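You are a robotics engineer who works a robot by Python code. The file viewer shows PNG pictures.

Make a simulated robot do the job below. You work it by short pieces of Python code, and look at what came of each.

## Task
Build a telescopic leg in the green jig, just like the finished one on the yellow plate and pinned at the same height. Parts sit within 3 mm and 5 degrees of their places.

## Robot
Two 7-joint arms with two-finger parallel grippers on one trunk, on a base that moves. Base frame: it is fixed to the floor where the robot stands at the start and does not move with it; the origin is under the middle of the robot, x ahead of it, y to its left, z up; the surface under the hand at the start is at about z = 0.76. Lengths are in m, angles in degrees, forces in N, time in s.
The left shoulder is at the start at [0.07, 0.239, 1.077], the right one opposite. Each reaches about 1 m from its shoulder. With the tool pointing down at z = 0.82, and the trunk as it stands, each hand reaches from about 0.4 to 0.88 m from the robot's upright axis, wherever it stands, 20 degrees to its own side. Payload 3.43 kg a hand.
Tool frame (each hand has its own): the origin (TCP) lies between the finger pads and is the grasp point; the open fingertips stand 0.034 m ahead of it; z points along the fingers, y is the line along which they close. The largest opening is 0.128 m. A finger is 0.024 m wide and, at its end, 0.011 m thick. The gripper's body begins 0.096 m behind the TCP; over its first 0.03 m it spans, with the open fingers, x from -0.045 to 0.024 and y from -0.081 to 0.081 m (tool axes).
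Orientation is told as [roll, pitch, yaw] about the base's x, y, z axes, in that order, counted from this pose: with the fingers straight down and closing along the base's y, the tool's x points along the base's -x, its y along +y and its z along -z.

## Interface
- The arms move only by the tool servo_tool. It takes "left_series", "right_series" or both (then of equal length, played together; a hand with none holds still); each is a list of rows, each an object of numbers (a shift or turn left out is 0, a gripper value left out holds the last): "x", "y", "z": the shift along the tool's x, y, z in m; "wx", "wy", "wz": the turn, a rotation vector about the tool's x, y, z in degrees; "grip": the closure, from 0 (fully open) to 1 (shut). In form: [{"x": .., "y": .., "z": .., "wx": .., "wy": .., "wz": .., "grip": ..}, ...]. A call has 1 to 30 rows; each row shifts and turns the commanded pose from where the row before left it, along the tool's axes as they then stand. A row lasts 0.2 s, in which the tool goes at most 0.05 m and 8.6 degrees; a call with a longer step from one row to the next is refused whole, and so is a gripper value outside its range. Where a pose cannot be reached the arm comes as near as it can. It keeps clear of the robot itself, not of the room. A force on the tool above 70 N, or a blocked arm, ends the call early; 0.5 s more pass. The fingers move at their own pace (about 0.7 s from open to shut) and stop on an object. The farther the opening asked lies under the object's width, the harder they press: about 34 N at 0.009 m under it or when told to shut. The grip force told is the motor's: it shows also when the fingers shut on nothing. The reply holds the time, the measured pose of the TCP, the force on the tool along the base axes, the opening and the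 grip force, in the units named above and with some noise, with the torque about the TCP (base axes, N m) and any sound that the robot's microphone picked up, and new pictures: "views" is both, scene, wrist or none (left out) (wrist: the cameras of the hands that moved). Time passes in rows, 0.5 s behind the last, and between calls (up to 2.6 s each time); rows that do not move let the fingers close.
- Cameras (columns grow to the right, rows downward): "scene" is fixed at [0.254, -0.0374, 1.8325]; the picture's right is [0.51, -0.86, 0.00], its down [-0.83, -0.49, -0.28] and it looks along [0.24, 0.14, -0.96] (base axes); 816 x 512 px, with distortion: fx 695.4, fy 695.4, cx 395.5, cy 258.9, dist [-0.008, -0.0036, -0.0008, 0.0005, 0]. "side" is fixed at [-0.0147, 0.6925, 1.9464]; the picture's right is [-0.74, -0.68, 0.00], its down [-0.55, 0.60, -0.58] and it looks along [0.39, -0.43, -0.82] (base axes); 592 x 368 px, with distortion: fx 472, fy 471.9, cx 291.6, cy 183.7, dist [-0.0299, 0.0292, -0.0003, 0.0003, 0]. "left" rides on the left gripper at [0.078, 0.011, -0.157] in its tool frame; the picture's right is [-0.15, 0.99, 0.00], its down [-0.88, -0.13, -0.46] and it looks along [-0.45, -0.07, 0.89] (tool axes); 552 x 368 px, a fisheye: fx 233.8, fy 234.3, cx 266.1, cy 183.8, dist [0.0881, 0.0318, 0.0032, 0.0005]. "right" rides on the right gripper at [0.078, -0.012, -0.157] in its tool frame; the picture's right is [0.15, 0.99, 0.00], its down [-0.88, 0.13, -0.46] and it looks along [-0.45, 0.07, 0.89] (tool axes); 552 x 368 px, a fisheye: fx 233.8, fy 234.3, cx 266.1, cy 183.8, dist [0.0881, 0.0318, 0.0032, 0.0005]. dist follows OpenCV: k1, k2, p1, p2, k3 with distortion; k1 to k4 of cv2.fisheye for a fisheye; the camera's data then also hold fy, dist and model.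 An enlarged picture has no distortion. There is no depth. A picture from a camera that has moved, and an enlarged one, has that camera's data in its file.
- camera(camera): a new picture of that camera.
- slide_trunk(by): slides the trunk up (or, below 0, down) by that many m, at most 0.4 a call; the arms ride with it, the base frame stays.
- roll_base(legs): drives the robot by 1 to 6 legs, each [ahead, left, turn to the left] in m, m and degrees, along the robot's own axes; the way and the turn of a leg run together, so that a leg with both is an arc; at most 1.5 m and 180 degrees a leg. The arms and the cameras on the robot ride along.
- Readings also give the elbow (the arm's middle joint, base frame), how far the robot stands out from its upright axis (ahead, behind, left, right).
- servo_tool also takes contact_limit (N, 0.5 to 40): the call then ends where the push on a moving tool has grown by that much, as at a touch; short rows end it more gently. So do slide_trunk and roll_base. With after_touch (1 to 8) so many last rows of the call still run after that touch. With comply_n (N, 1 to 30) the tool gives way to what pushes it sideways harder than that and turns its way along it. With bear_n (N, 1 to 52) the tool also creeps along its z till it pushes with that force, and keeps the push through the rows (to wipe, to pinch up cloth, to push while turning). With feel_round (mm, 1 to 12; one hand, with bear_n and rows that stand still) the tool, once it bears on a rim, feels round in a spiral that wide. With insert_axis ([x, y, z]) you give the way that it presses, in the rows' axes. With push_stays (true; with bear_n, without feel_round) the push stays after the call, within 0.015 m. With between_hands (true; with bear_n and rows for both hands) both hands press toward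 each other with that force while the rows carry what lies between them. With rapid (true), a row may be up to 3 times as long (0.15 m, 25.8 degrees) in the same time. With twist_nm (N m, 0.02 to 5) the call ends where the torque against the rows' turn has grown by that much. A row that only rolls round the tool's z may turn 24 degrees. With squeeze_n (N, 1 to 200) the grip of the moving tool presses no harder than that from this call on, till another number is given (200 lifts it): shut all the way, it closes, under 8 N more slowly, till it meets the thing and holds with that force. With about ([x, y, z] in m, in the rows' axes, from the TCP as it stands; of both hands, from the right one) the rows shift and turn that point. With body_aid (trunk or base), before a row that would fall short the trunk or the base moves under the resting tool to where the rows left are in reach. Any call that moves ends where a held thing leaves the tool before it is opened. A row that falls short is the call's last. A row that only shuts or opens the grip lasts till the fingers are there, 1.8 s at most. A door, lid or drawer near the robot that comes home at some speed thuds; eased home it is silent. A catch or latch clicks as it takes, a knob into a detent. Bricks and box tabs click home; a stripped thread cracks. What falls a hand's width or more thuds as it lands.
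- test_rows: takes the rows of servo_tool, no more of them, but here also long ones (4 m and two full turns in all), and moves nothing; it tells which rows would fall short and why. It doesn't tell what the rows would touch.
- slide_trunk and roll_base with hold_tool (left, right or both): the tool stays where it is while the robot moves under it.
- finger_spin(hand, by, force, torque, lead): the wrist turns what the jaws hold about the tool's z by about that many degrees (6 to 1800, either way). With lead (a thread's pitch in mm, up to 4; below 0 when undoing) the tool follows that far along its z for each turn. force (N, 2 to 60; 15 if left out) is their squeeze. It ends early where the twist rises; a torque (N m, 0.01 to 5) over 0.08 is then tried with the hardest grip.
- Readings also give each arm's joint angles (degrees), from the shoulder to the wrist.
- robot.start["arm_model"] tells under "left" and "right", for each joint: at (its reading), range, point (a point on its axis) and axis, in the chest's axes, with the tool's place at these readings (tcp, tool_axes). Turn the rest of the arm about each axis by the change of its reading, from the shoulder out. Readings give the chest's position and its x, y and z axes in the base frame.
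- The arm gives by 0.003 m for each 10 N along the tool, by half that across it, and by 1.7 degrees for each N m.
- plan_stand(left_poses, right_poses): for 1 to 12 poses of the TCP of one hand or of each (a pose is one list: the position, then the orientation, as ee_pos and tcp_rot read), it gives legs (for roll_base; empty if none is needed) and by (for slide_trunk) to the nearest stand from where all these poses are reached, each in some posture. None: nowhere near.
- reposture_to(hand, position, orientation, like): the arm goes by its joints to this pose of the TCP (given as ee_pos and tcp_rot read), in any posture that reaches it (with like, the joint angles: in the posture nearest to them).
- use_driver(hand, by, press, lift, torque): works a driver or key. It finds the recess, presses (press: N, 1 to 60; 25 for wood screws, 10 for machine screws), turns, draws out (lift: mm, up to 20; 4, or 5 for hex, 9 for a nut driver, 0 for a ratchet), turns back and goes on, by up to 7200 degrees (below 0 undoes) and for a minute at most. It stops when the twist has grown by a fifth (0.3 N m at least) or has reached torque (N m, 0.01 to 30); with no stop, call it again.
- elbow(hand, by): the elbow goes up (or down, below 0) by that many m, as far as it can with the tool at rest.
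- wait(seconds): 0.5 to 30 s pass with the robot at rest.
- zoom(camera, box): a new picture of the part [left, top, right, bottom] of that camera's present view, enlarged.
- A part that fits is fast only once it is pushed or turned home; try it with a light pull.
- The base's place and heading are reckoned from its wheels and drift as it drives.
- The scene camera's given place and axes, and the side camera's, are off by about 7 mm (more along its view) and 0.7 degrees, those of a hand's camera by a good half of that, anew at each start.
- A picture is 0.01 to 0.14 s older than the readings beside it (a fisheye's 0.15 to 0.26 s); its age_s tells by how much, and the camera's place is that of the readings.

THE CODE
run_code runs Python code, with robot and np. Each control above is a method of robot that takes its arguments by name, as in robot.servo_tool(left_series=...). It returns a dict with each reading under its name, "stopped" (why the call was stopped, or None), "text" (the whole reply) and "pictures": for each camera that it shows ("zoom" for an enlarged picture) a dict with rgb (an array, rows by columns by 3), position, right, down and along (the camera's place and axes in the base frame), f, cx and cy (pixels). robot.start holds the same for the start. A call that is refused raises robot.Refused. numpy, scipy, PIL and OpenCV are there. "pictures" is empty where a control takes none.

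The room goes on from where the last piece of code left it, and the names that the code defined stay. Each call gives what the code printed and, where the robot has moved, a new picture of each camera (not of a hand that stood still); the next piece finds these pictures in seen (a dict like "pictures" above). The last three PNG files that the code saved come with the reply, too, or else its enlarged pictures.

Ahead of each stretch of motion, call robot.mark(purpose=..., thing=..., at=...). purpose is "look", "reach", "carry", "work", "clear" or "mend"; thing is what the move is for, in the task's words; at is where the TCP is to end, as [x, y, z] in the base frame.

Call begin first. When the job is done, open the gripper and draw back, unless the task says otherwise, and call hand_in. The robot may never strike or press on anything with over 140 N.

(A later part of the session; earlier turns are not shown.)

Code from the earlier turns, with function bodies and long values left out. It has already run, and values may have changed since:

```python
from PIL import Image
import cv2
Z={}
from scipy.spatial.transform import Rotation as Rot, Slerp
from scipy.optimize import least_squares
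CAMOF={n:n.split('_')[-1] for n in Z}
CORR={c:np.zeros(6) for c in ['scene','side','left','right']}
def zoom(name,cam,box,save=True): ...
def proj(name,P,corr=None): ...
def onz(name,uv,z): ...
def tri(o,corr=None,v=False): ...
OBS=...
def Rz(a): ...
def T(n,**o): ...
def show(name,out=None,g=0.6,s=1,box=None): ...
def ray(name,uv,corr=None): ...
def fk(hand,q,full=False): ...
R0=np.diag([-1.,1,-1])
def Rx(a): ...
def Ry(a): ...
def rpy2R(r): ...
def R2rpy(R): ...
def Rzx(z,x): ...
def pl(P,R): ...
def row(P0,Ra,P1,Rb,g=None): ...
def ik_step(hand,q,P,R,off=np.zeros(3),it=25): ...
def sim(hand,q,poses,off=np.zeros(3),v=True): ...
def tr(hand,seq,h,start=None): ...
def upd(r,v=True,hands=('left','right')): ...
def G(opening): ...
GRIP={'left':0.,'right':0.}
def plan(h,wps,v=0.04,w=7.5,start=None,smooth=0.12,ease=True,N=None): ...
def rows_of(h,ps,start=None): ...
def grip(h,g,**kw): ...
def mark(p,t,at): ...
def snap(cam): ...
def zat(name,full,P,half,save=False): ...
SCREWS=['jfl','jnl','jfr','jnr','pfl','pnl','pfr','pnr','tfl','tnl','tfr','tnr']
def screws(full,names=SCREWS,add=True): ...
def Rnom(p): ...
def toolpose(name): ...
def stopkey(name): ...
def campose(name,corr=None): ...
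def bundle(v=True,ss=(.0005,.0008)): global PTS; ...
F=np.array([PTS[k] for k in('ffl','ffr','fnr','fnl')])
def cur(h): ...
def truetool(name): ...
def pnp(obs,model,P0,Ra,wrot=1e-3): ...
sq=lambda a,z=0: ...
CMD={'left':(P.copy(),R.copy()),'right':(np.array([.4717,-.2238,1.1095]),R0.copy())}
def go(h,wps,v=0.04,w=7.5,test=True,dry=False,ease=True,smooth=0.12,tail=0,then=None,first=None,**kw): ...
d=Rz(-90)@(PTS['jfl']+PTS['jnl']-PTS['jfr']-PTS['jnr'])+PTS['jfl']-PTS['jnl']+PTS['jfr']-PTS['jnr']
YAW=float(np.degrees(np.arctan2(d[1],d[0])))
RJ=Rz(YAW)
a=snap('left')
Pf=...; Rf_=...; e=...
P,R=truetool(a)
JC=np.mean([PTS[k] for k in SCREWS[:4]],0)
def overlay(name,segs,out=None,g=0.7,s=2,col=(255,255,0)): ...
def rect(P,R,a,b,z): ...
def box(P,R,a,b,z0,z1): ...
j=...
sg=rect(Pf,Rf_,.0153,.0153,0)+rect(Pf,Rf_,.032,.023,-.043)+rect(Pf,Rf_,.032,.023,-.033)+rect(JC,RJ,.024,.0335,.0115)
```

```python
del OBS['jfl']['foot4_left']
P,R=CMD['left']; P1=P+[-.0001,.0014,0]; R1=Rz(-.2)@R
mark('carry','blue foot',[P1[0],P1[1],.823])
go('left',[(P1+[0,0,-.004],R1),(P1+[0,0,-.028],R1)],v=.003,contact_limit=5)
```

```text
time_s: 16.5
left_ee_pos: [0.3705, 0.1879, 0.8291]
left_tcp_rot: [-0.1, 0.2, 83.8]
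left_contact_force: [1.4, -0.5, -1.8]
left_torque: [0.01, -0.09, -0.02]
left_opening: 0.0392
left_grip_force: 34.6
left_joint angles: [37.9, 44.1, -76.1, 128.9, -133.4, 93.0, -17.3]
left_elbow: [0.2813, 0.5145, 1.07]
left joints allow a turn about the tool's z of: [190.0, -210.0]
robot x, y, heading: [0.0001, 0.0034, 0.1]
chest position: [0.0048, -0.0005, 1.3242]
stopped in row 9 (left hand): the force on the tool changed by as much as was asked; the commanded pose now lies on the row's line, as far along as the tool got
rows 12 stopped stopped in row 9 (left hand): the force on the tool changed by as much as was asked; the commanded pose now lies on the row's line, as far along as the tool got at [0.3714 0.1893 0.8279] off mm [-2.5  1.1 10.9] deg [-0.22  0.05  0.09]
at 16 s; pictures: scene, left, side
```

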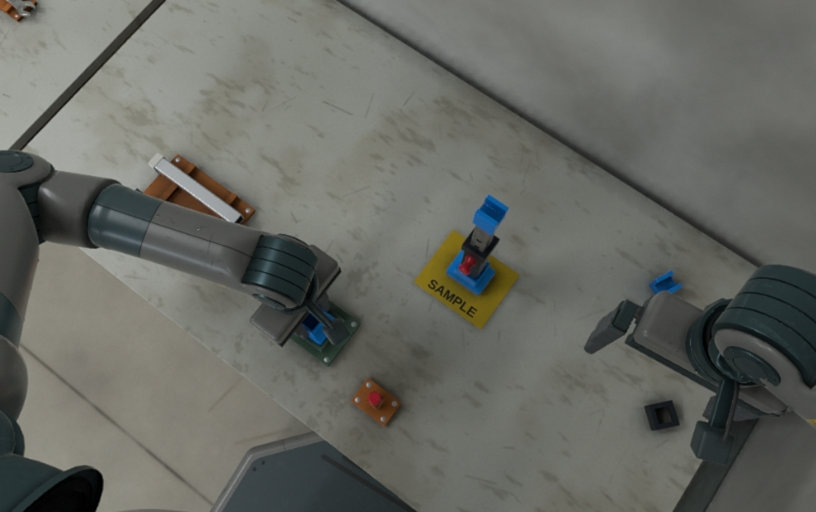

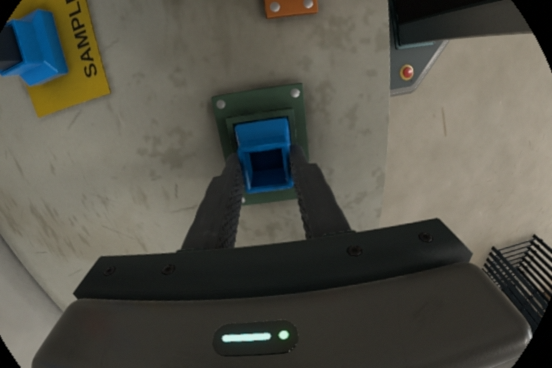

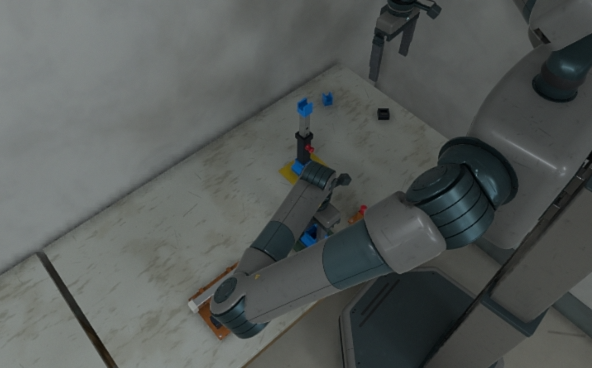

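```python
a=snap('left'); screws(a)
zoom('foot5_left','left',[195,80,330,215],False); show('foot5_left',s=1.5)
bundle(False,ss=(.0013,.003)); print(truetool(a)[0])
def edgefit(model,x0,images,sig,search=(6,4,2.5),step=4,thr=2.0,v=True):
    """model(x,campos)-> list of visible 3D segments; fits x to the picture's edges"""
    x=np.array(x0,float); sig=np.array(sig,float)
    from scipy.ndimage import map_coordinates
    ims={n:cv2.GaussianBlur(255*(Z[n]['rgb']/255.)**0.6,(0,0),0.9) for n in images}
    for rad in search:
        M=[]
        for n in images:
            H,W=ims[n].shape[:2]
            for i,(A,B) in enumerate(model(x,n)):
                a_,b_=proj(n,A),proj(n,B); L=np.linalg.norm(b_-a_)
                if L<8: continue
                ts=np.linspace(.12,.88,int(np.clip(L/step,3,25))); u=proj(n,A+np.outer(ts,B-A)); nn=np.array([a_[1]-b_[1],b_[0]-a_[0]])/L
                ds=np.arange(-rad-.5,rad+.51,.25); g=u[:,None]+ds[None,:,None]*nn
                pr=np.stack([map_coordinates(ims[n][...,c],[g[...,1],g[...,0]],order=1,mode='nearest') for c in range(3)],-1)
                gr=np.linalg.norm(pr[:,4:]-pr[:,:-4],axis=2); k=gr.argmax(1)
                ok=(gr.max(1)>thr)&(k>0)&(k<gr.shape[1]-1)&(u[:,0]>3)&(u[:,0]<W-4)&(u[:,1]>3)&(u[:,1]<H-4)
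                if ok.any(): M.append((n,i,ts[ok],(u+ds[2:-2][k][:,None]*nn)[ok],nn))
        def res(xx):
            sg={n:model(xx,n) for n in images}
            return np.concatenate([(proj(n,sg[n][i][0]+np.outer(ts,sg[n][i][1]-sg[n][i][0]))-u)@nn for n,i,ts,u,nn in M]+[(xx-x0)/sig])
        s=least_squares(res,x,x_scale=sig,loss='cauchy',f_scale=1.0,max_nfev=20); x=s.x
    if v: print('edgefit n',len(s.fun),'median',np.round(np.median(np.abs(s.fun)),2))
    return x
def silh(P,R,h,n,ref=None,inner=False):
    """silhouette edges of a box, half sizes h"""
    Pr,Rr=ref or (P,R); c=Rr.T@(campose(n)[1]-Pr); out=[]
    for k in range(3):
        i,j=(k+1)%3,(k+2)%3
        for si in(1,-1):
            for sj in(1,-1):
                vi,vj=si*c[i]>round(h[i],2),sj*c[j]>round(h[j],2)
                if vi!=vj or (inner and vi and vj):
                    e=np.zeros(3); e[i]=si*h[i]; e[j]=sj*h[j]; d=np.zeros(3); d[k]=h[k]; out.append((P+R@(e-d),P+R@(e+d)))
    return out
ims=['tubes_scene','tubes_left','tubes_side','tubes_right','tubes2_left']
Po=np.array([.389,.467,.7885]); Pi=np.array([.4588,.457,.7845])
mo=lambda x,n: silh(x[:3],Rz(x[3]),[x[4],x[5],x[4]],n,(Po,RJ))
xo=edgefit(mo,np.r_[Po,-6.2,.0149,.0757],ims,[.003]*3+[2,.00005,.002]); print('outer',xo)
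mi=lambda x,n: [s for s in silh(x[:3],Rz(x[3]),[x[4],.083,x[4]],n,(Pi,RJ)) if (s[0][1]+s[1][1])/2<.5]
xi=edgefit(mi,np.r_[Pi,-6.2,.011],ims,[.003]*3+[2,.002]); print('inner',xi)
overlay('tubes_scene',mo(xo,'tubes_scene')+mi(xi,'tubes_scene'))
overlay('tubes_side',mo(xo,'tubes_side')+mi(xi,'tubes_side'))
```

```text
v10_left {'jfr': [-1.3, 2.0], 'jnr': [-1.0, 2.4]}
cost 55.9 115
scene [1.5 2.  1.2] [ 0.51 -0.32  0.46] sd [2.8 2.7 3.3]
side [0.  0.7 0.2] [-0.12 -0.28  0.2 ] sd [3.6 3.9 4.4]
left [-1.1  1.   5.5] [-0.16  0.36  0.04] sd [0.7 0.7 1.7]
right [ 3.3  1.8 -3.5] [ 0.02 -0.06 -0.14] sd [2.  1.8 2.3]
   left [0.35 0.11 0.99] [-1.3 -1.2 -0.7] [ 0.02 -0.01 -0.01]
   left [0.35 0.11 1.  ] [-2.1 -0.2 -0.9] [ 0.01 -0.05  0.04]
   left [0.45 0.18 1.02] [ 0.6 -0.4  0.5] [ 0.02  0.03 -0.01]
   left [0.46 0.19 0.98] [-0.3  0.7  0.2] [-0.01 -0.01 -0.01]
   left [0.46 0.28 1.21] [1.  0.4 0.5] [-0.03  0.02  0.02]
   right [ 0.4  -0.24  1.27] [ 0.2  0.  -0.1] [ 0.    0.   -0.01]
jig centre [0.3736 0.1869 0.7646] rack [0.4235 0.4639 0.7641] pin [0.3178 0.0417 0.8282]
[0.3723 0.1875 0.828 ]
edgefit n 429 median 0.48
outer [ 0.3889  0.4679  0.7894 -6.021   0.0146  0.0747]
edgefit n 277 median 0.49
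inner [ 0.4584  0.4588  0.7858 -6.1063  0.0108]
at 16 s; pictures: foot5_left.png, tubes_scene_ov.png, tubes_side_ov.png
```

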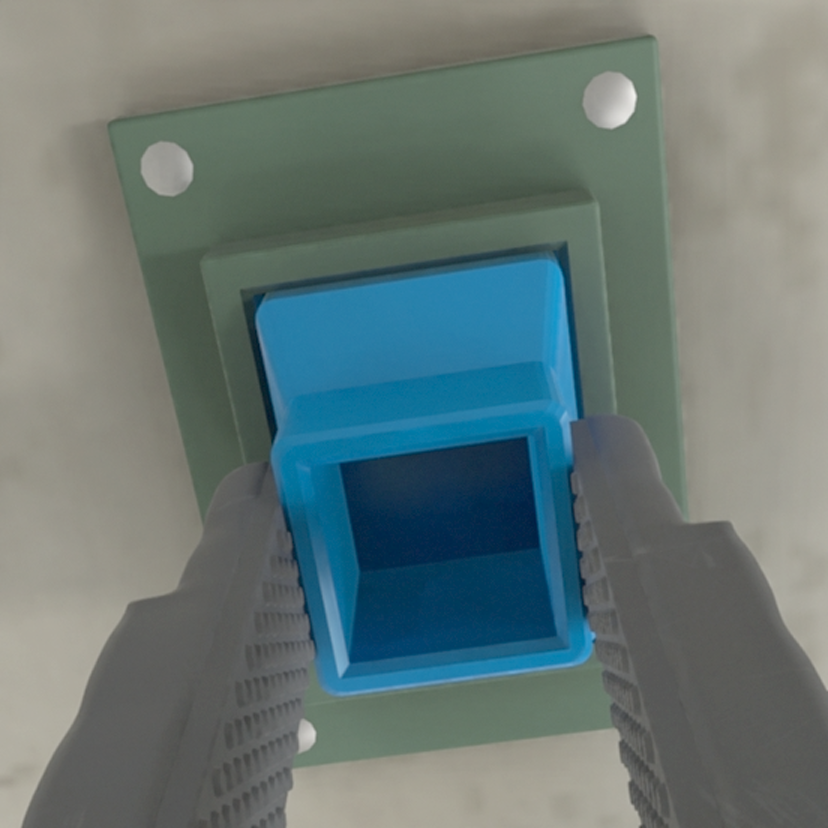

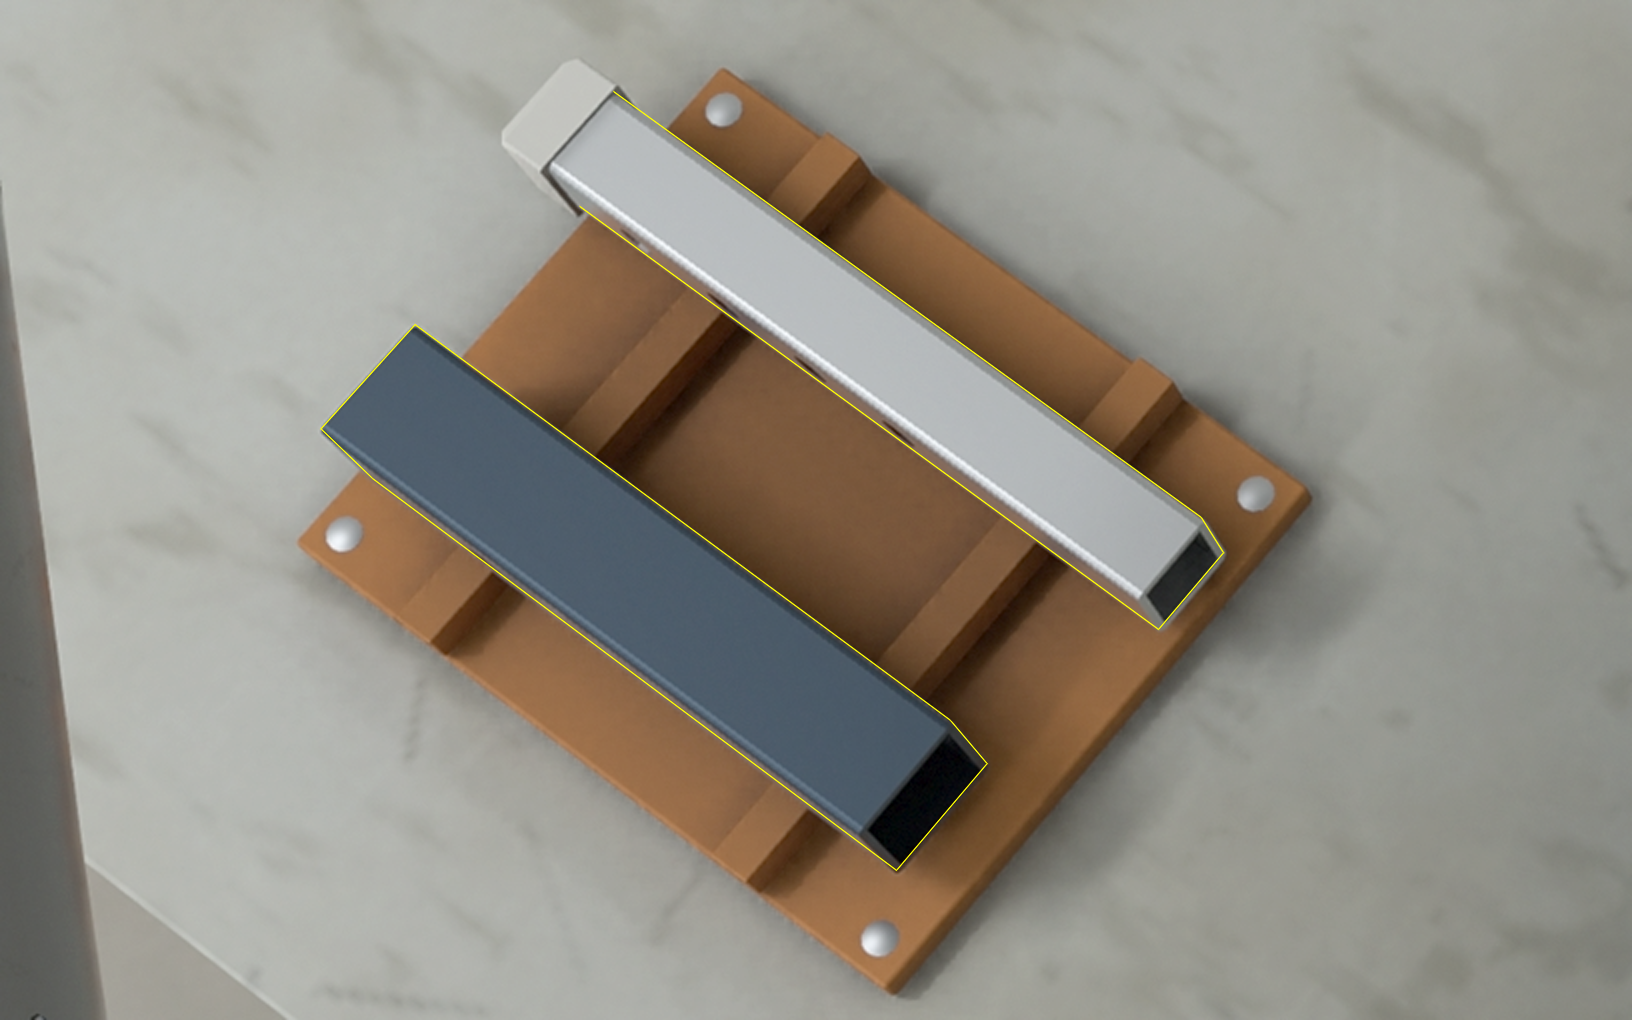

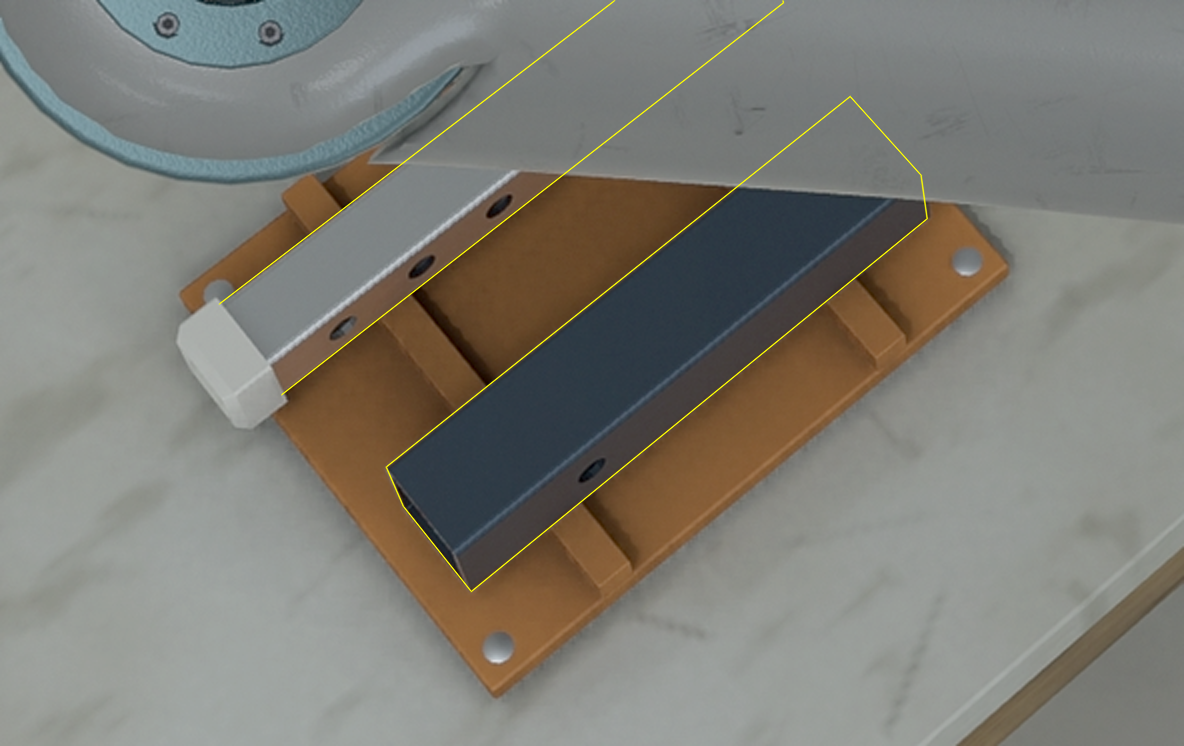

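```python
CMD['left']=truetool(a)
RO=Rz(-6.05); RC=RO@Rzx([0,-1,-1],[0,-1,1])
PC=xo[:3]+RO@np.array([0,.045,.015]); print(PC)
P,R=CMD['left']
mark('clear','blue foot',P); grip('left',G(.056))
mark('reach','dark outer tube',PC)
go('left',[(P+[0,.003,.045],R),(PC+[0,-.02,.06],RC),(PC+[0,0,.043],RC)])
a=snap('left'); screws(a)
zoom('out1_left','left',[180,30,350,215]); zoom('foot6_scene','scene',[272,282,356,362])
```

```text
[0.3936 0.5127 0.8044]
time_s: 17.0
left_ee_pos: [0.3703, 0.1874, 0.8293]
left_tcp_rot: [0.0, 0.2, 83.8]
left_contact_force: [-0.9, -0.2, -0.1]
left_mean force: [0.25, 0.29, -0.08]
left_torque: [0.0, -0.02, 0.01]
left_opening: 0.0557
left_grip_force: 0.0
left_joint angles: [37.9, 44.0, -76.1, 128.8, -133.3, 93.0, -17.3]
left_elbow: [0.2816, 0.5131, 1.0678]
left joints allow a turn about the tool's z of: [190.0, -210.0]
robot x, y, heading: [0.0001, 0.0034, 0.1]
chest position: [0.0045, -0.0004, 1.3242]
time_s: 20.0
left_ee_pos: [0.3924, 0.512, 0.8488]
left_tcp_rot: [-0.3, 44.9, 83.7]
left_contact_force: [0.2, 1.0, -0.6]
left_torque: [-0.01, 0.03, -0.01]
left_opening: 0.0557
left_grip_force: 0.2
left_joint angles: [23.8, 76.9, -59.1, 79.8, -48.2, 68.2, -119.9]
left_elbow: [0.134, 0.6494, 1.2185]
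left joints allow a turn about the tool's z of: [50.0, -300.0]
robot x, y, heading: [0.0001, 0.0034, 0.1]
chest position: [0.0031, 0.0017, 1.3256]
rows 12 stopped None at [0.3922 0.5125 0.8484] off mm [-1.4 -0.2  1. ] deg [ 0.07 -0.07  0.02]
v13_left {'jfl': [-1.8, -1.8], 'jnl': [-2.0, -2.2], 'tnl': [-2.5, -3.0], 'tnr': [-2.0, -3.7]}
at 20 s; pictures: scene, left, side, screws.png, out1_left.png, foot6_scene.png
```

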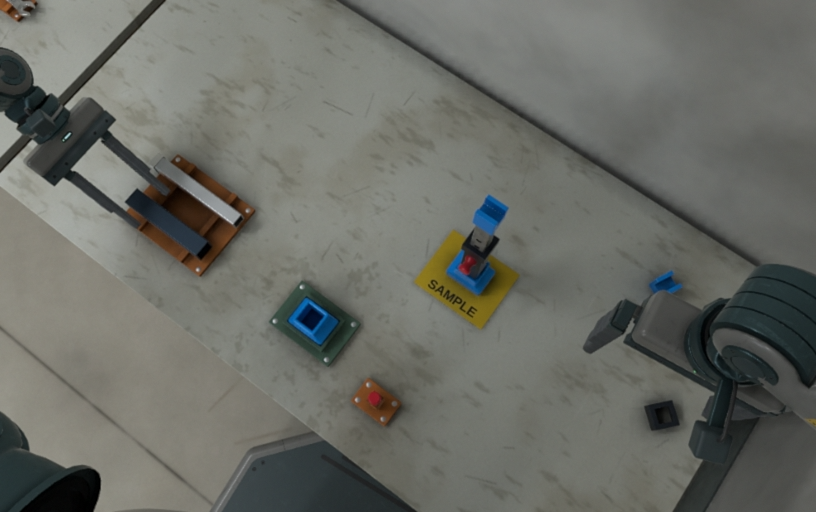

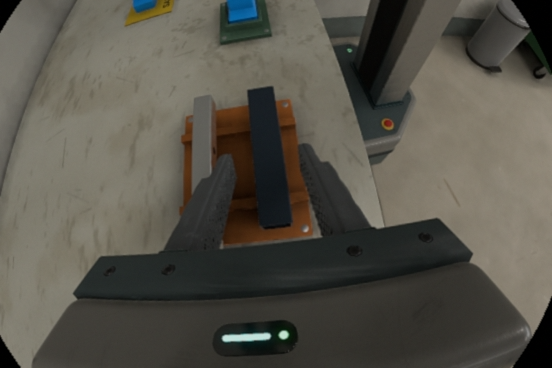

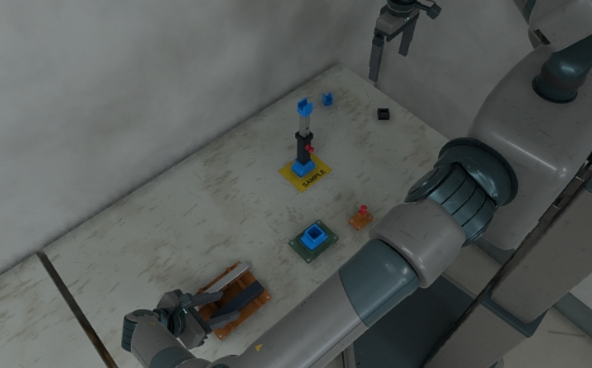

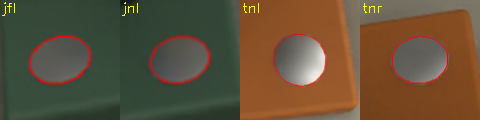

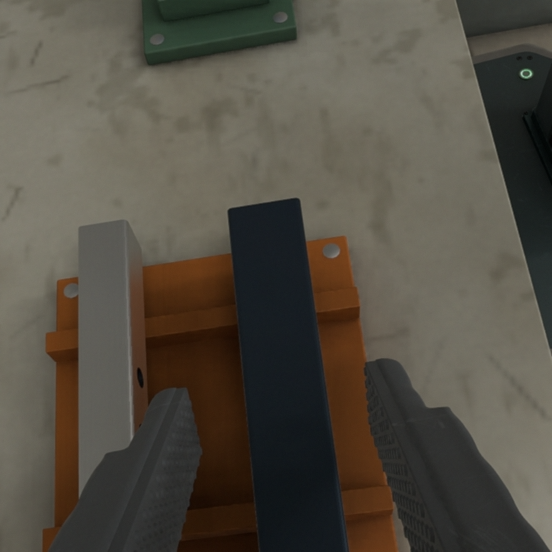

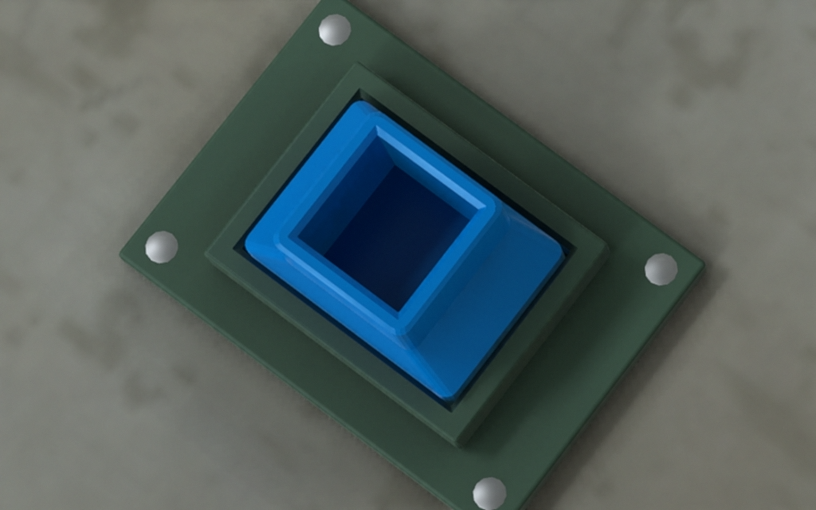

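```python
import time; t0=time.time()
b=snap('side'); screws(b)
zoom('foot6_side','side',[280,212,350,268])
bundle(False,ss=(.0013,.003)); P,R=truetool(a); print(P,R2rpy(R),CMD['left'][0],time.time()-t0)
JC=np.mean([PTS[k] for k in SCREWS[:4]],0)
xo=edgefit(mo,xo,ims+['out1_left'],[.003]*3+[2,.00005,.002]); print('outer',xo)
xi=edgefit(mi,xi,ims+['out1_left'],[.003]*3+[2,.002]); print('inner',xi)
Pf,Rf_,e=pnp([('foot6_scene','fl',(378,136)),('foot6_scene','fr',(476,209)),('foot6_scene','nr',(398,313)),('foot6_scene','nl',(298,237))],sq(.0153),np.r_[JC[:2],.807],RJ,np.array([3000,3000,0]))
print(Pf,e,np.mean([onz('foot6_scene',u,.8072) for u in[(378,136),(476,209),(398,313),(298,237)]],0))
```

```text
v14_side {'jfl': [0.0, 0.1], 'jnl': [-0.2, 0.4], 'jfr': [0.4, -0.4], 'jnr': [0.4, -0.1], 'pfl': [0.1, -0.3], 'pnl': [-0.1, 0.3], 'pnr': [0.3, -0.1], 'tnl': [0.1, 0.1], 'tnr': [0.3, -0.3]}
cost 57.5 141
scene [1.6 2.  1. ] [ 0.51 -0.33  0.45] sd [2.6 2.6 3. ]
side [0.2 0.7 0.7] [-0.12 -0.28  0.18] sd [3.4 3.7 3.7]
left [-1.2  1.5  5.2] [-0.15  0.35  0.06] sd [0.6 0.6 1.5]
right [ 3.1  1.8 -3.5] [ 0.02 -0.05 -0.14] sd [1.9 1.8 2.3]
   left [0.35 0.11 0.99] [-1.3 -1.5 -0.8] [ 0.02 -0.01 -0.03]
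   left [0.35 0.11 1.  ] [-2.1 -0.4 -1.2] [ 0.02 -0.08  0.09]
   left [0.39 0.57 1.01] [-1.2  2.3 -0.5] [-0.02 -0.02  0.02]
   left [0.45 0.18 1.02] [ 0.6 -0.8  0.7] [ 0.02  0.05 -0.03]
   left [0.46 0.19 0.98] [-0.3  0.3  0.4] [-0.01 -0.   -0.02]
   left [0.46 0.28 1.21] [1.  0.1 0.7] [-0.02  0.02 -0.  ]
   right [ 0.4  -0.24  1.27] [ 0.1  0.1 -0.2] [ 0.    0.01 -0.01]
jig centre [0.3736 0.1869 0.7645] rack [0.4234 0.4638 0.7644] pin [0.3177 0.0416 0.8283]
[0.3939 0.5146 0.8482] [-0.1337 44.901  83.8578] [0.3936 0.5127 0.8474] 10.482606410980225
edgefit n 497 median 0.52
outer [ 0.3887  0.4675  0.79   -6.1608  0.0148  0.0748]
edgefit n 334 median 0.56
inner [ 0.4582  0.4584  0.7862 -6.2225  0.0108]
[0.3748 0.1901 0.7925] [-0.9  0.3  1.2  1.   0.  -1.3 -0.3  0.  -0.  -0.   0. ] [0.3731 0.1869 0.8072]
at 20 s; pictures: screws.png, foot6_side.png
```

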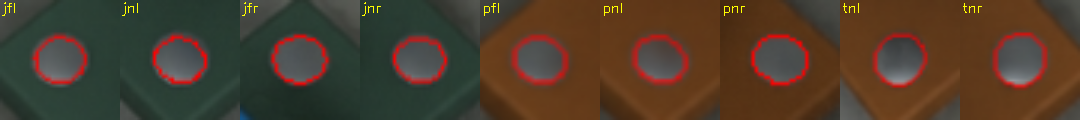

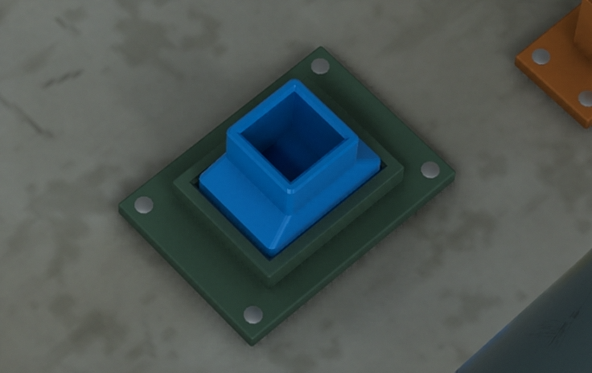

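```python
CMD['left']=truetool(a); FOOT=np.array([.3731,.1869,.8072])
RO=Rz(xo[3]); RC=RO@Rzx([0,-1,-1],[0,-1,1]); PC=xo[:3]+RO@np.array([0,.045,.0145])
mark('reach','dark outer tube',PC)
go('left',[(PC,RC)],v=.015,then=1)
a=snap('left'); screws(a)
zoom('out2_left','left',[190,50,340,260]); zoom('out2_scene','scene',[100,145,250,280])
```

```text
time_s: 22.1
left_ee_pos: [0.3922, 0.5118, 0.8051]
left_tcp_rot: [0.1, 45.3, 83.8]
left_contact_force: [-0.4, 1.6, 0.3]
left_torque: [0.02, 0.02, -0.05]
left_opening: 0.03
left_grip_force: 34.2
left_joint angles: [22.7, 72.0, -59.4, 73.4, -49.2, 68.5, -123.2]
left_elbow: [0.1452, 0.6365, 1.1843]
left joints allow a turn about the tool's z of: [50.0, -310.0]
robot x, y, heading: [0.0001, 0.0034, 0.1]
chest position: [0.003, 0.0018, 1.3256]
rows 6 stopped None at [0.3919 0.5122 0.8034] off mm [-1.6 -0.  -1.1] deg [-0.17  0.16 -0.09]
v17_left {'jfl': [-2.5, -1.2], 'jnl': [-2.5, -1.3], 'tnr': [-2.1, -1.5]}
at 22 s; pictures: scene, left, side, screws.png, out2_left.png, out2_scene.png
```

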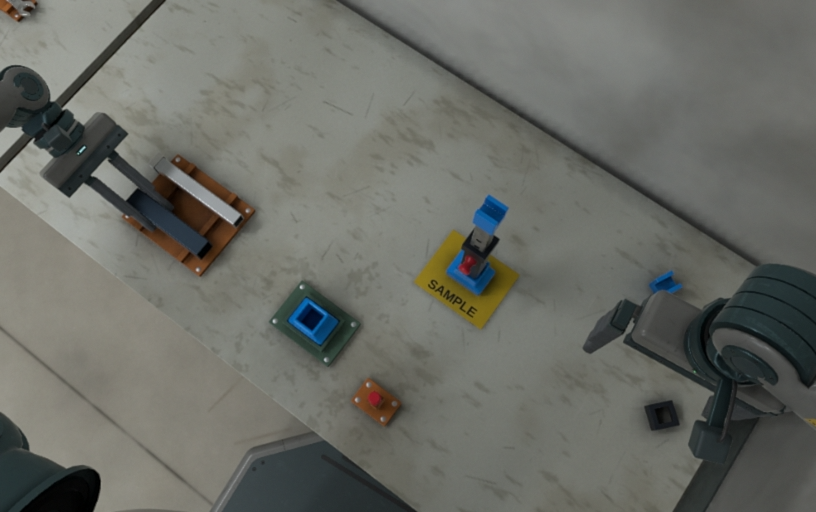

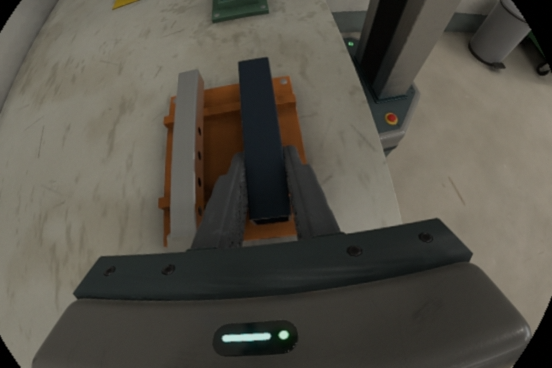

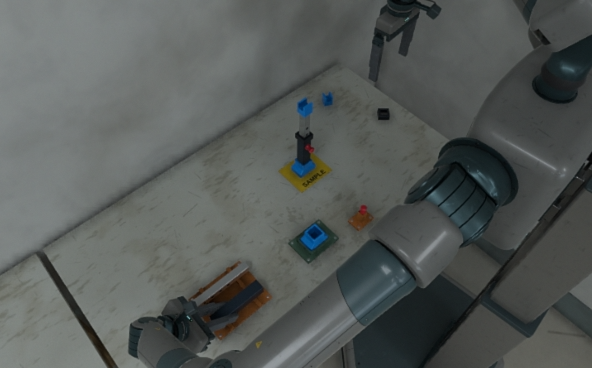

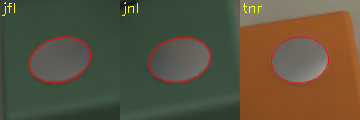

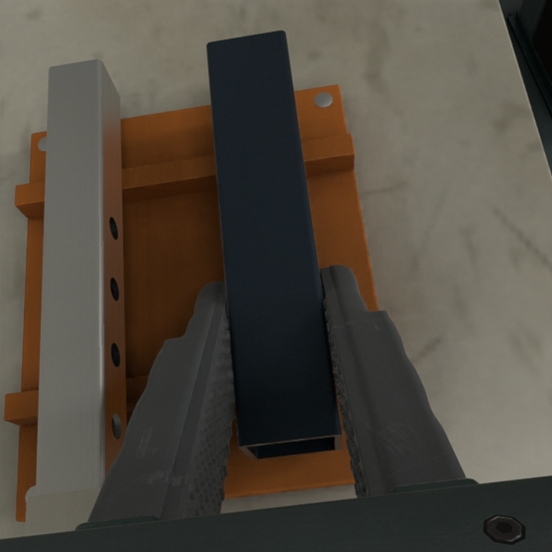

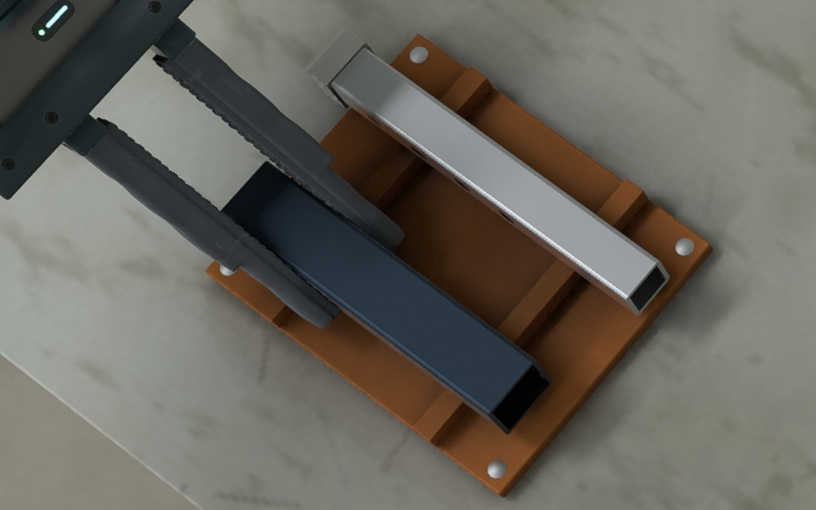

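```python
bundle(False,ss=(.0013,.003)); P,R=truetool(a); print(P,R2rpy(R),CMD['left'][0])
def onplane(name,uv,P0,n):
    t,d=ray(name,uv); return t+d*((P0-t)@n)/(d@n)
RI=Rz(xi[3]); top=xi[:3]-RI[:,1]*.083
for n,us in(('out2_left',[(113.5,228),(114.5,289),(115.5,355),(116.5,426)]),('tubes_side',[(249.5,103),(210.5,133.5),(171.5,164)])):
    print([np.round(RI.T@(onplane(n,u,top-RI[:,0]*.011,RI[:,0])-top),4) for u in us])
print('outer hole',RO.T@(onplane('tubes_side',(296,235),xo[:3]-RO[:,0]*.015,RO[:,0])-xo[:3]))
print('plug',[RI.T@(tri(o)-top) for o in(dict(tubes_scene=(289,29),tubes_left=(423,377),tubes_right=(334,426)),dict(tubes_scene=(251,68),tubes_left=(436,320),tubes_right=(366,394)))])
xo2=edgefit(mo,xo,['out2_left','out2_scene'],[.003,.003,.0002,2,.00005,.0001]); print(xo2)
CMD['left']=(P,R)
# tube frame: z along the tube to its top, x across the holes
Rt=Rz(xo2[3])@Rzx([0,1,0],[-1,0,0]); tO=R.T@(xo2[:3]-P); RtO=R.T@Rt
RD=RJ@RtO.T; PD=FOOT+[0,0,.008+.075]-RD@tO; print(PD,R2rpy(RD),tO)
W=[(P+[0,0,.04],R@Rz(-3)),([.39,.36,.945],R@Rz(-92)),(PD+[0,.004,.018],RD@Rz(4)),(PD,RD)]
go('left',W,w=8.3,dry=True)
mark('carry','dark outer tube',PD-[0,0,.04])
go('left',W,w=8.3)
a=snap('left'); screws(a)
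zoom('out3_left','left',[190,0,330,130]); zoom('out3_scene','scene',[255,270,365,370]); zoom('out3_side','side',[270,185,360,268])
```

```text
cost 32.5 147
scene [1.9 1.9 0.9] [ 0.46 -0.39  0.44] sd [2.5 2.6 2.9]
side [-0.  -0.7  1.1] [-0.19 -0.24  0.14] sd [3.3 3.6 3.3]
left [-0.2  1.9  4.4] [-0.02  0.27  0.01] sd [0.5 0.6 1.4]
right [ 2.8  1.5 -3.5] [ 0.08  0.01 -0.11] sd [1.8 1.7 2.3]
   left [0.35 0.11 0.99] [-0.7 -1.1 -0.5] [ 0.07 -0.   -0.12]
   left [0.35 0.11 1.  ] [-1.4 -0.1 -1. ] [ 0.02 -0.27  0.37]
   left [0.39 0.57 0.97] [-0.4  1.  -0.2] [-0.02 -0.11 -0.08]
   left [0.39 0.57 1.01] [-0.5  1.7 -0.1] [-0.02 -0.03  0.09]
   left [0.45 0.18 1.02] [-0.5 -1.3  0.7] [ 0.1   0.14 -0.05]
   left [0.46 0.19 0.98] [-0.9 -0.2 -0.1] [ 0.01  0.02 -0.13]
   left [0.46 0.28 1.21] [ 0.5 -0.7  0.8] [-0.05  0.07 -0.03]
   right [ 0.4  -0.24  1.27] [ 0.6  0.4 -0.3] [ 0.04  0.02 -0.03]
jig centre [0.3723 0.1869 0.7658] rack [0.4219 0.4635 0.7657] pin [0.3166 0.0418 0.8294]
[0.3928 0.5131 0.8033] [ 0.0855 45.1853 83.9169] [0.3935 0.5122 0.8045]
[array([-0.011 ,  0.0661, -0.0042]), array([-0.011 ,  0.0916, -0.0046]), array([-0.011 ,  0.1173, -0.0048]), array([-0.011 ,  0.1429, -0.005 ])]
[array([-0.011 ,  0.0935, -0.0037]), array([-0.011 ,  0.1188, -0.0039]), array([-0.011 ,  0.1437, -0.0042])]
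outer hole [-0.015   0.0338 -0.0045]
plug [array([0.0102, 0.1777, 0.0123]), array([-0.0138,  0.1775,  0.0122])]
edgefit n 201 median 0.46
[ 0.388   0.4672  0.7912 -5.9764  0.015   0.0745]
[0.3744 0.1989 0.9363] [  0.2359 -44.8146 -96.2542] [ 0.0239 -0.0002  0.0412]
25 every row is in reach
time_s: 27.5
left_ee_pos: [0.3738, 0.1975, 0.9377]
left_tcp_rot: [0.2, -44.6, -96.3]
left_contact_force: [0.0, -0.1, -2.7]
left_torque: [0.05, 0.02, 0.0]
left_opening: 0.03
left_grip_force: 34.0
left_joint angles: [44.0, 69.2, -76.0, 127.9, -85.0, 44.1, 125.2]
left_elbow: [0.2048, 0.6296, 1.1997]
left joints allow a turn about the tool's z of: [290.0, -40.0]
robot x, y, heading: [0.0001, 0.0034, 0.1]
chest position: [0.0045, 0.0005, 1.3244]
rows 25 stopped None at [0.3738 0.198  0.9369] off mm [-0.6 -0.9  0.6] deg [ 0.13 -0.09  0.06]
v20_left {'jfr': [-1.5, -0.9], 'pnl': [-1.4, -2.7]}
at 27 s; pictures: scene, left, side, out3_left.png, out3_scene.png, out3_side.png
```

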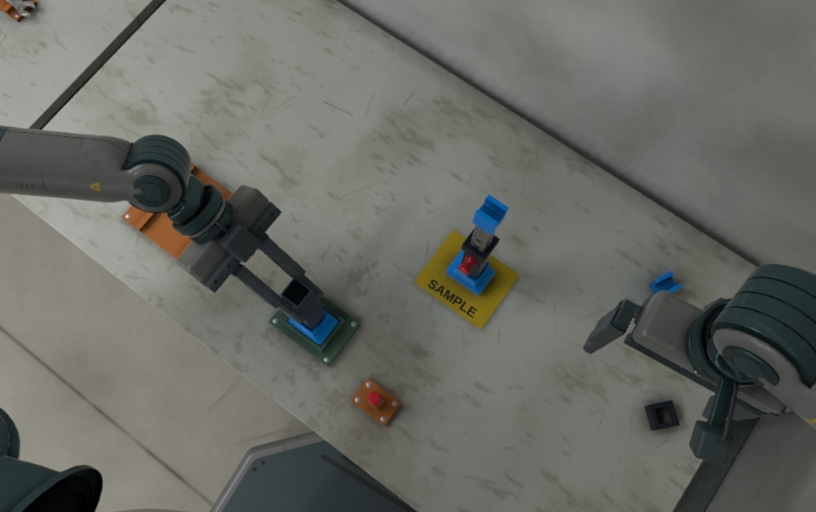

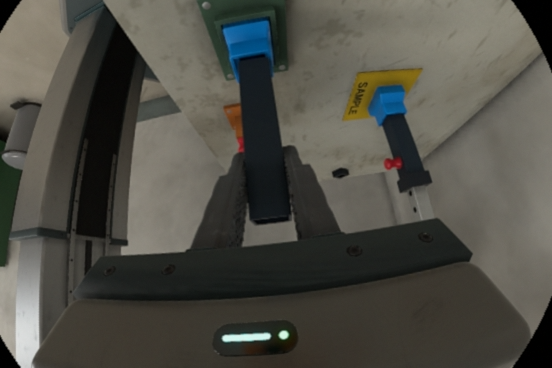

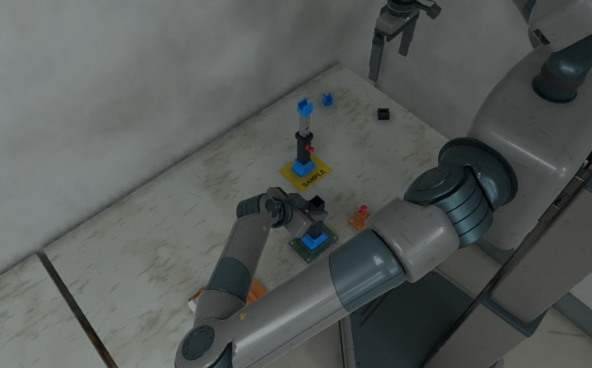

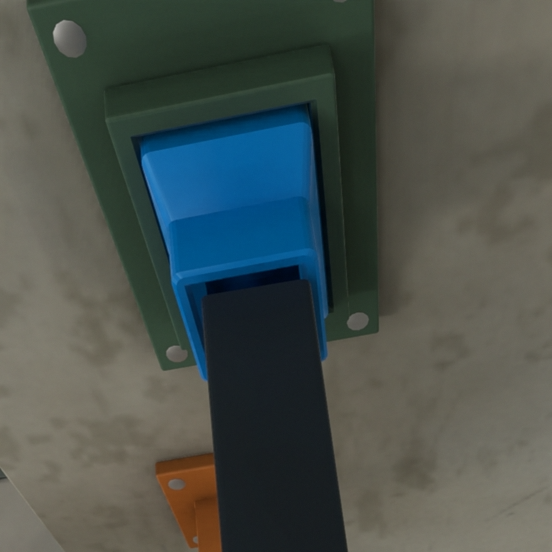

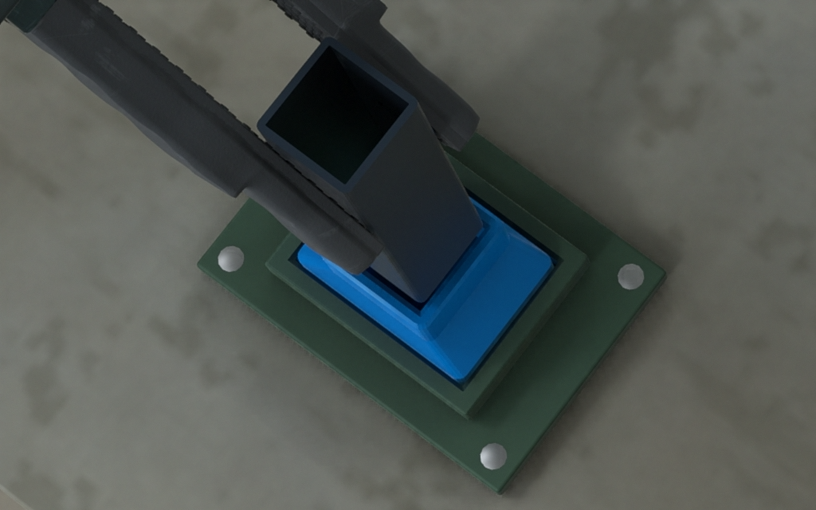

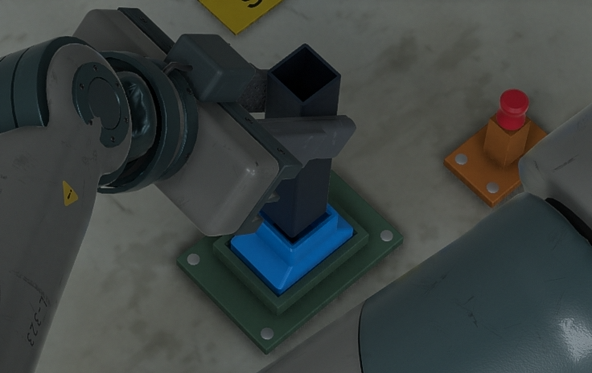

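```python
OBS['jnl']['out3_left']=(70,38.5); OBS['jnr']['out3_left']=(177,354)
OBS['sfl']['v20_left']=OBS['sfl'].get('v20_left',None); del OBS['sfl']['v20_left']
zoom('sample2_left','left',[335,60,455,230])
_ls=least_squares
def least_squares(*a_,**k):
    if k.get('max_nfev')==12: k['max_nfev']=15; k['loss']='linear'
    return _ls(*a_,**k)
bundle(True,ss=(.0013,.003))
JC=np.mean([PTS[k] for k in SCREWS[:4]],0)
xo=edgefit(mo,xo,ims+['out1_left'],[.003]*3+[2,.0005,.002],search=(9,6,4,2.5)); print('outer',xo)
xi=edgefit(mi,xi,ims+['out1_left','out2_left'],[.003]*3+[2,.002],search=(9,6,4,2.5)); print('inner',xi)
RI=Rz(xi[3]); top=xi[:3]-RI[:,1]*.083
for n,us in(('out2_left',[(113.5,228),(114.5,289),(115.5,355),(116.5,426)]),('tubes_side',[(249.5,103),(210.5,133.5),(171.5,164)])):
    print([np.round(RI.T@(onplane(n,u,top-RI[:,0]*.011,RI[:,0])-top),4) for u in us])
print('outer hole',RO.T@(onplane('tubes_side',(296,235),xo[:3]-RO[:,0]*.015,RO[:,0])-xo[:3]))
```

```text
cost 38.5 155
scene [2.2 0.7 0.4] [ 0.39 -0.43  0.5 ] sd [2.4 2.4 2.5]
side [-1.  -2.7  0.6] [-0.26 -0.17  0.14] sd [3.1 3.5 3. ]
left [0.  2.3 3.2] [0.05 0.2  0.1 ] sd [0.4 0.5 1. ]
right [ 3.1  1.7 -4.4] [ 0.15  0.02 -0.06] sd [1.6 1.6 2. ]
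   left [0.35 0.11 0.99] [-0.2 -0.8 -0.3] [ 0.06  0.05 -0.14]
   left [0.35 0.11 1.  ] [-0.9  0.3 -0.9] [ 0.03 -0.2   0.32]
   left [0.39 0.57 0.97] [-0.2  0.2 -0.3] [-0.02 -0.07 -0.13]
   left [0.39 0.57 1.01] [-0.3  1.  -0.1] [-0.01 -0.    0.04]
   left [0.4  0.36 0.99] [ 0.3  0.6 -0.9] [-0.03 -0.15  0.28]
   left [0.45 0.18 1.02] [-0.7 -1.5  0.6] [ 0.13  0.15 -0.11]
   left [0.46 0.19 0.98] [-1.1 -0.5 -0.2] [ 0.03  0.03 -0.2 ]
   left [0.46 0.28 1.21] [ 0.2 -0.7  1. ] [-0.03  0.1  -0.08]
   right [ 0.4  -0.24  1.27] [ 0.8  0.5 -0.5] [ 0.07  0.01 -0.03]
jig centre [0.3716 0.1871 0.7675] rack [0.4214 0.4635 0.7672] pin [0.3159 0.0421 0.8312]
jfl [0.411  0.2341 0.7675] [0.6 0.6 1.1] [[-0.1, 0.1], [-0.1, 0.0], [0.3, -0.1], [-0.0, 0.1], [0.1, 0.0], [-0.1, 0.0], [-0.1, -0.0]]
jnl [0.3431 0.2415 0.7675] [0.6 0.6 1.1] [[-0.5, 0.5], [-0.1, -0.2], [-0.1, 0.2], [-0.3, -0.1], [0.2, -0.3], [-0.1, 0.0], [0.1, -0.3]]
jfr [0.4    0.1327 0.7672] [0.6 0.7 1. ] [[0.1, 0.2], [0.1, -0.4], [-0.2, -0.4], [0.6, -0.0], [-0.0, 0.0], [-0.1, -0.4], [0.0, 0.2], [-0.3, 0.7], [0.2, 0.5]]
jnr [0.3323 0.1399 0.7676] [0.6 0.7 1.1] [[0.1, 0.3], [-0.4, 0.1], [0.0, 0.2], [0.0, -0.4], [0.0, 0.4], [-0.0, -0.2], [0.0, 0.1], [-0.5, -0.3]]
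pfl [0.3323 0.0645 0.7674] [0.7 0.8 1.1] [[-0.1, -0.3], [-0.2, 0.0], [-0.2, -0.6], [-0.2, -0.1], [-0.1, -0.0], [0.1, 0.6]]
pnl [0.3044 0.0675 0.7677] [0.7 0.8 1.1] [[0.0, -0.0], [-0.2, 0.1], [-0.2, -0.1], [0.1, 0.0], [0.2, -0.3], [-0.0, -0.2]]
pfr [0.3272 0.0167 0.7675] [0.7 0.8 1.1] [[0.1, 0.1], [0.3, 0.1], [0.3, -0.2], [-0.1, -0.0]]
pnr [0.2992 0.0197 0.7677] [0.8 0.8 1.1] [[0.0, -0.3], [-0.0, 0.1], [0.3, -0.1], [0.3, 0.3]]
tfl [0.4914 0.5333 0.7673] [0.8 1.  1.3] [[0.3, -0.3], [0.2, -0.1], [-0.2, -0.2], [0.0, -0.3]]
tnl [0.3678 0.5468 0.7671] [0.8 0.9 1.2] [[-0.4, -0.0], [-0.1, -0.2], [-0.0, -0.7], [-0.2, 0.0], [0.2, 0.1]]
tfr [0.4749 0.3803 0.7672] [0.6 0.8 1.2] [[-0.0, -0.1], [-0.1, 0.4], [0.1, -0.4], [0.0, 0.1], [-0.0, -0.1]]
tnr [0.3514 0.3935 0.7673] [0.6 0.7 1.1] [[0.7, 0.0], [0.2, 0.5], [0.2, 1.4], [-0.2, -0.4], [-0.5, -0.5], [0.4, 0.0], [-0.1, 0.1], [0.1, -0.0]]
sfl [0.6157 0.0749 0.7616] [1.2 0.9 2.5] [[-0.1, 0.6], [-1.2, -0.7]]
snl [0.5067 0.0865 0.7615] [0.8 0.8 1.5] [[-0.3, 0.2], [-0.6, 0.6], [-1.0, -0.3], [-0.2, 0.9]]
sfr [ 0.6009 -0.0537  0.764 ] [1.4 1.1 3.1] [[-0.3, 0.3], [-0.3, 0.7]]
snr [ 0.4933 -0.042   0.7599] [1.  1.1 1.6] [[-0.2, -0.2], [0.1, 0.8], [0.2, -0.8]]
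sh1 [0.5526 0.0169 0.9593] [0.8 0.9 1.2] [[0.4, -0.1], [-0.1, 0.4], [-0.1, -0.4], [0.2, 0.2]]
sh2 [0.5525 0.0169 0.9342] [0.8 0.9 1.2] [[-0.1, 0.3], [-0.1, 0.0], [-0.0, 0.2], [-0.1, 0.3]]
pintop [0.3159 0.0421 0.8312] [0.7 0.8 1.1] [[-0.1, 0.2], [0.2, -0.1], [0.0, 0.8], [0.3, -0.4]]
ffl [0.5473 0.1779 0.8032] [0.7 0.7 1.3] [[0.2, -0.2], [-0.2, -0.1], [0.2, -0.3]]
ffr [0.5429 0.1477 0.8035] [0.7 0.7 1.3] [[-0.1, -0.0], [0.1, 0.2], [-0.3, -0.1]]
fnr [0.5127 0.1519 0.8036] [0.6 0.7 1.3] [[-0.2, -0.1], [0.7, -0.5], [-1.0, 0.7]]
fnl [0.5169 0.1822 0.8033] [0.6 0.6 1.3] [[0.0, -0.9], [0.6, -0.7], [-1.1, 0.1]]
Traceback (most recent call last):
  File "code32", line 11, in <module>
    xo=edgefit(mo,xo,ims+['out1_left'],[.003]*3+[2,.0005,.002],search=(9,6,4,2.5)); print('outer',xo)
  File "code27", line 26, in edgefit
    s=least_squares(res,x,x_scale=sig,loss='cauchy',f_scale=1.0,max_nfev=20); x=s.x
  File "code32", line 8, in least_squares
    return _ls(*a_,**k)
  File "code27", line 25, in res
    return np.concatenate([(proj(n,sg[n][i][0]+np.outer(ts,sg[n][i][1]-sg[n][i][0]))-u)@nn for n,i,ts,u,nn in M]+[(xx-x0)/sig])
                                   ~~~~~^^^
IndexError: list index out of range
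at 27 s; pictures: sample2_left.png
```

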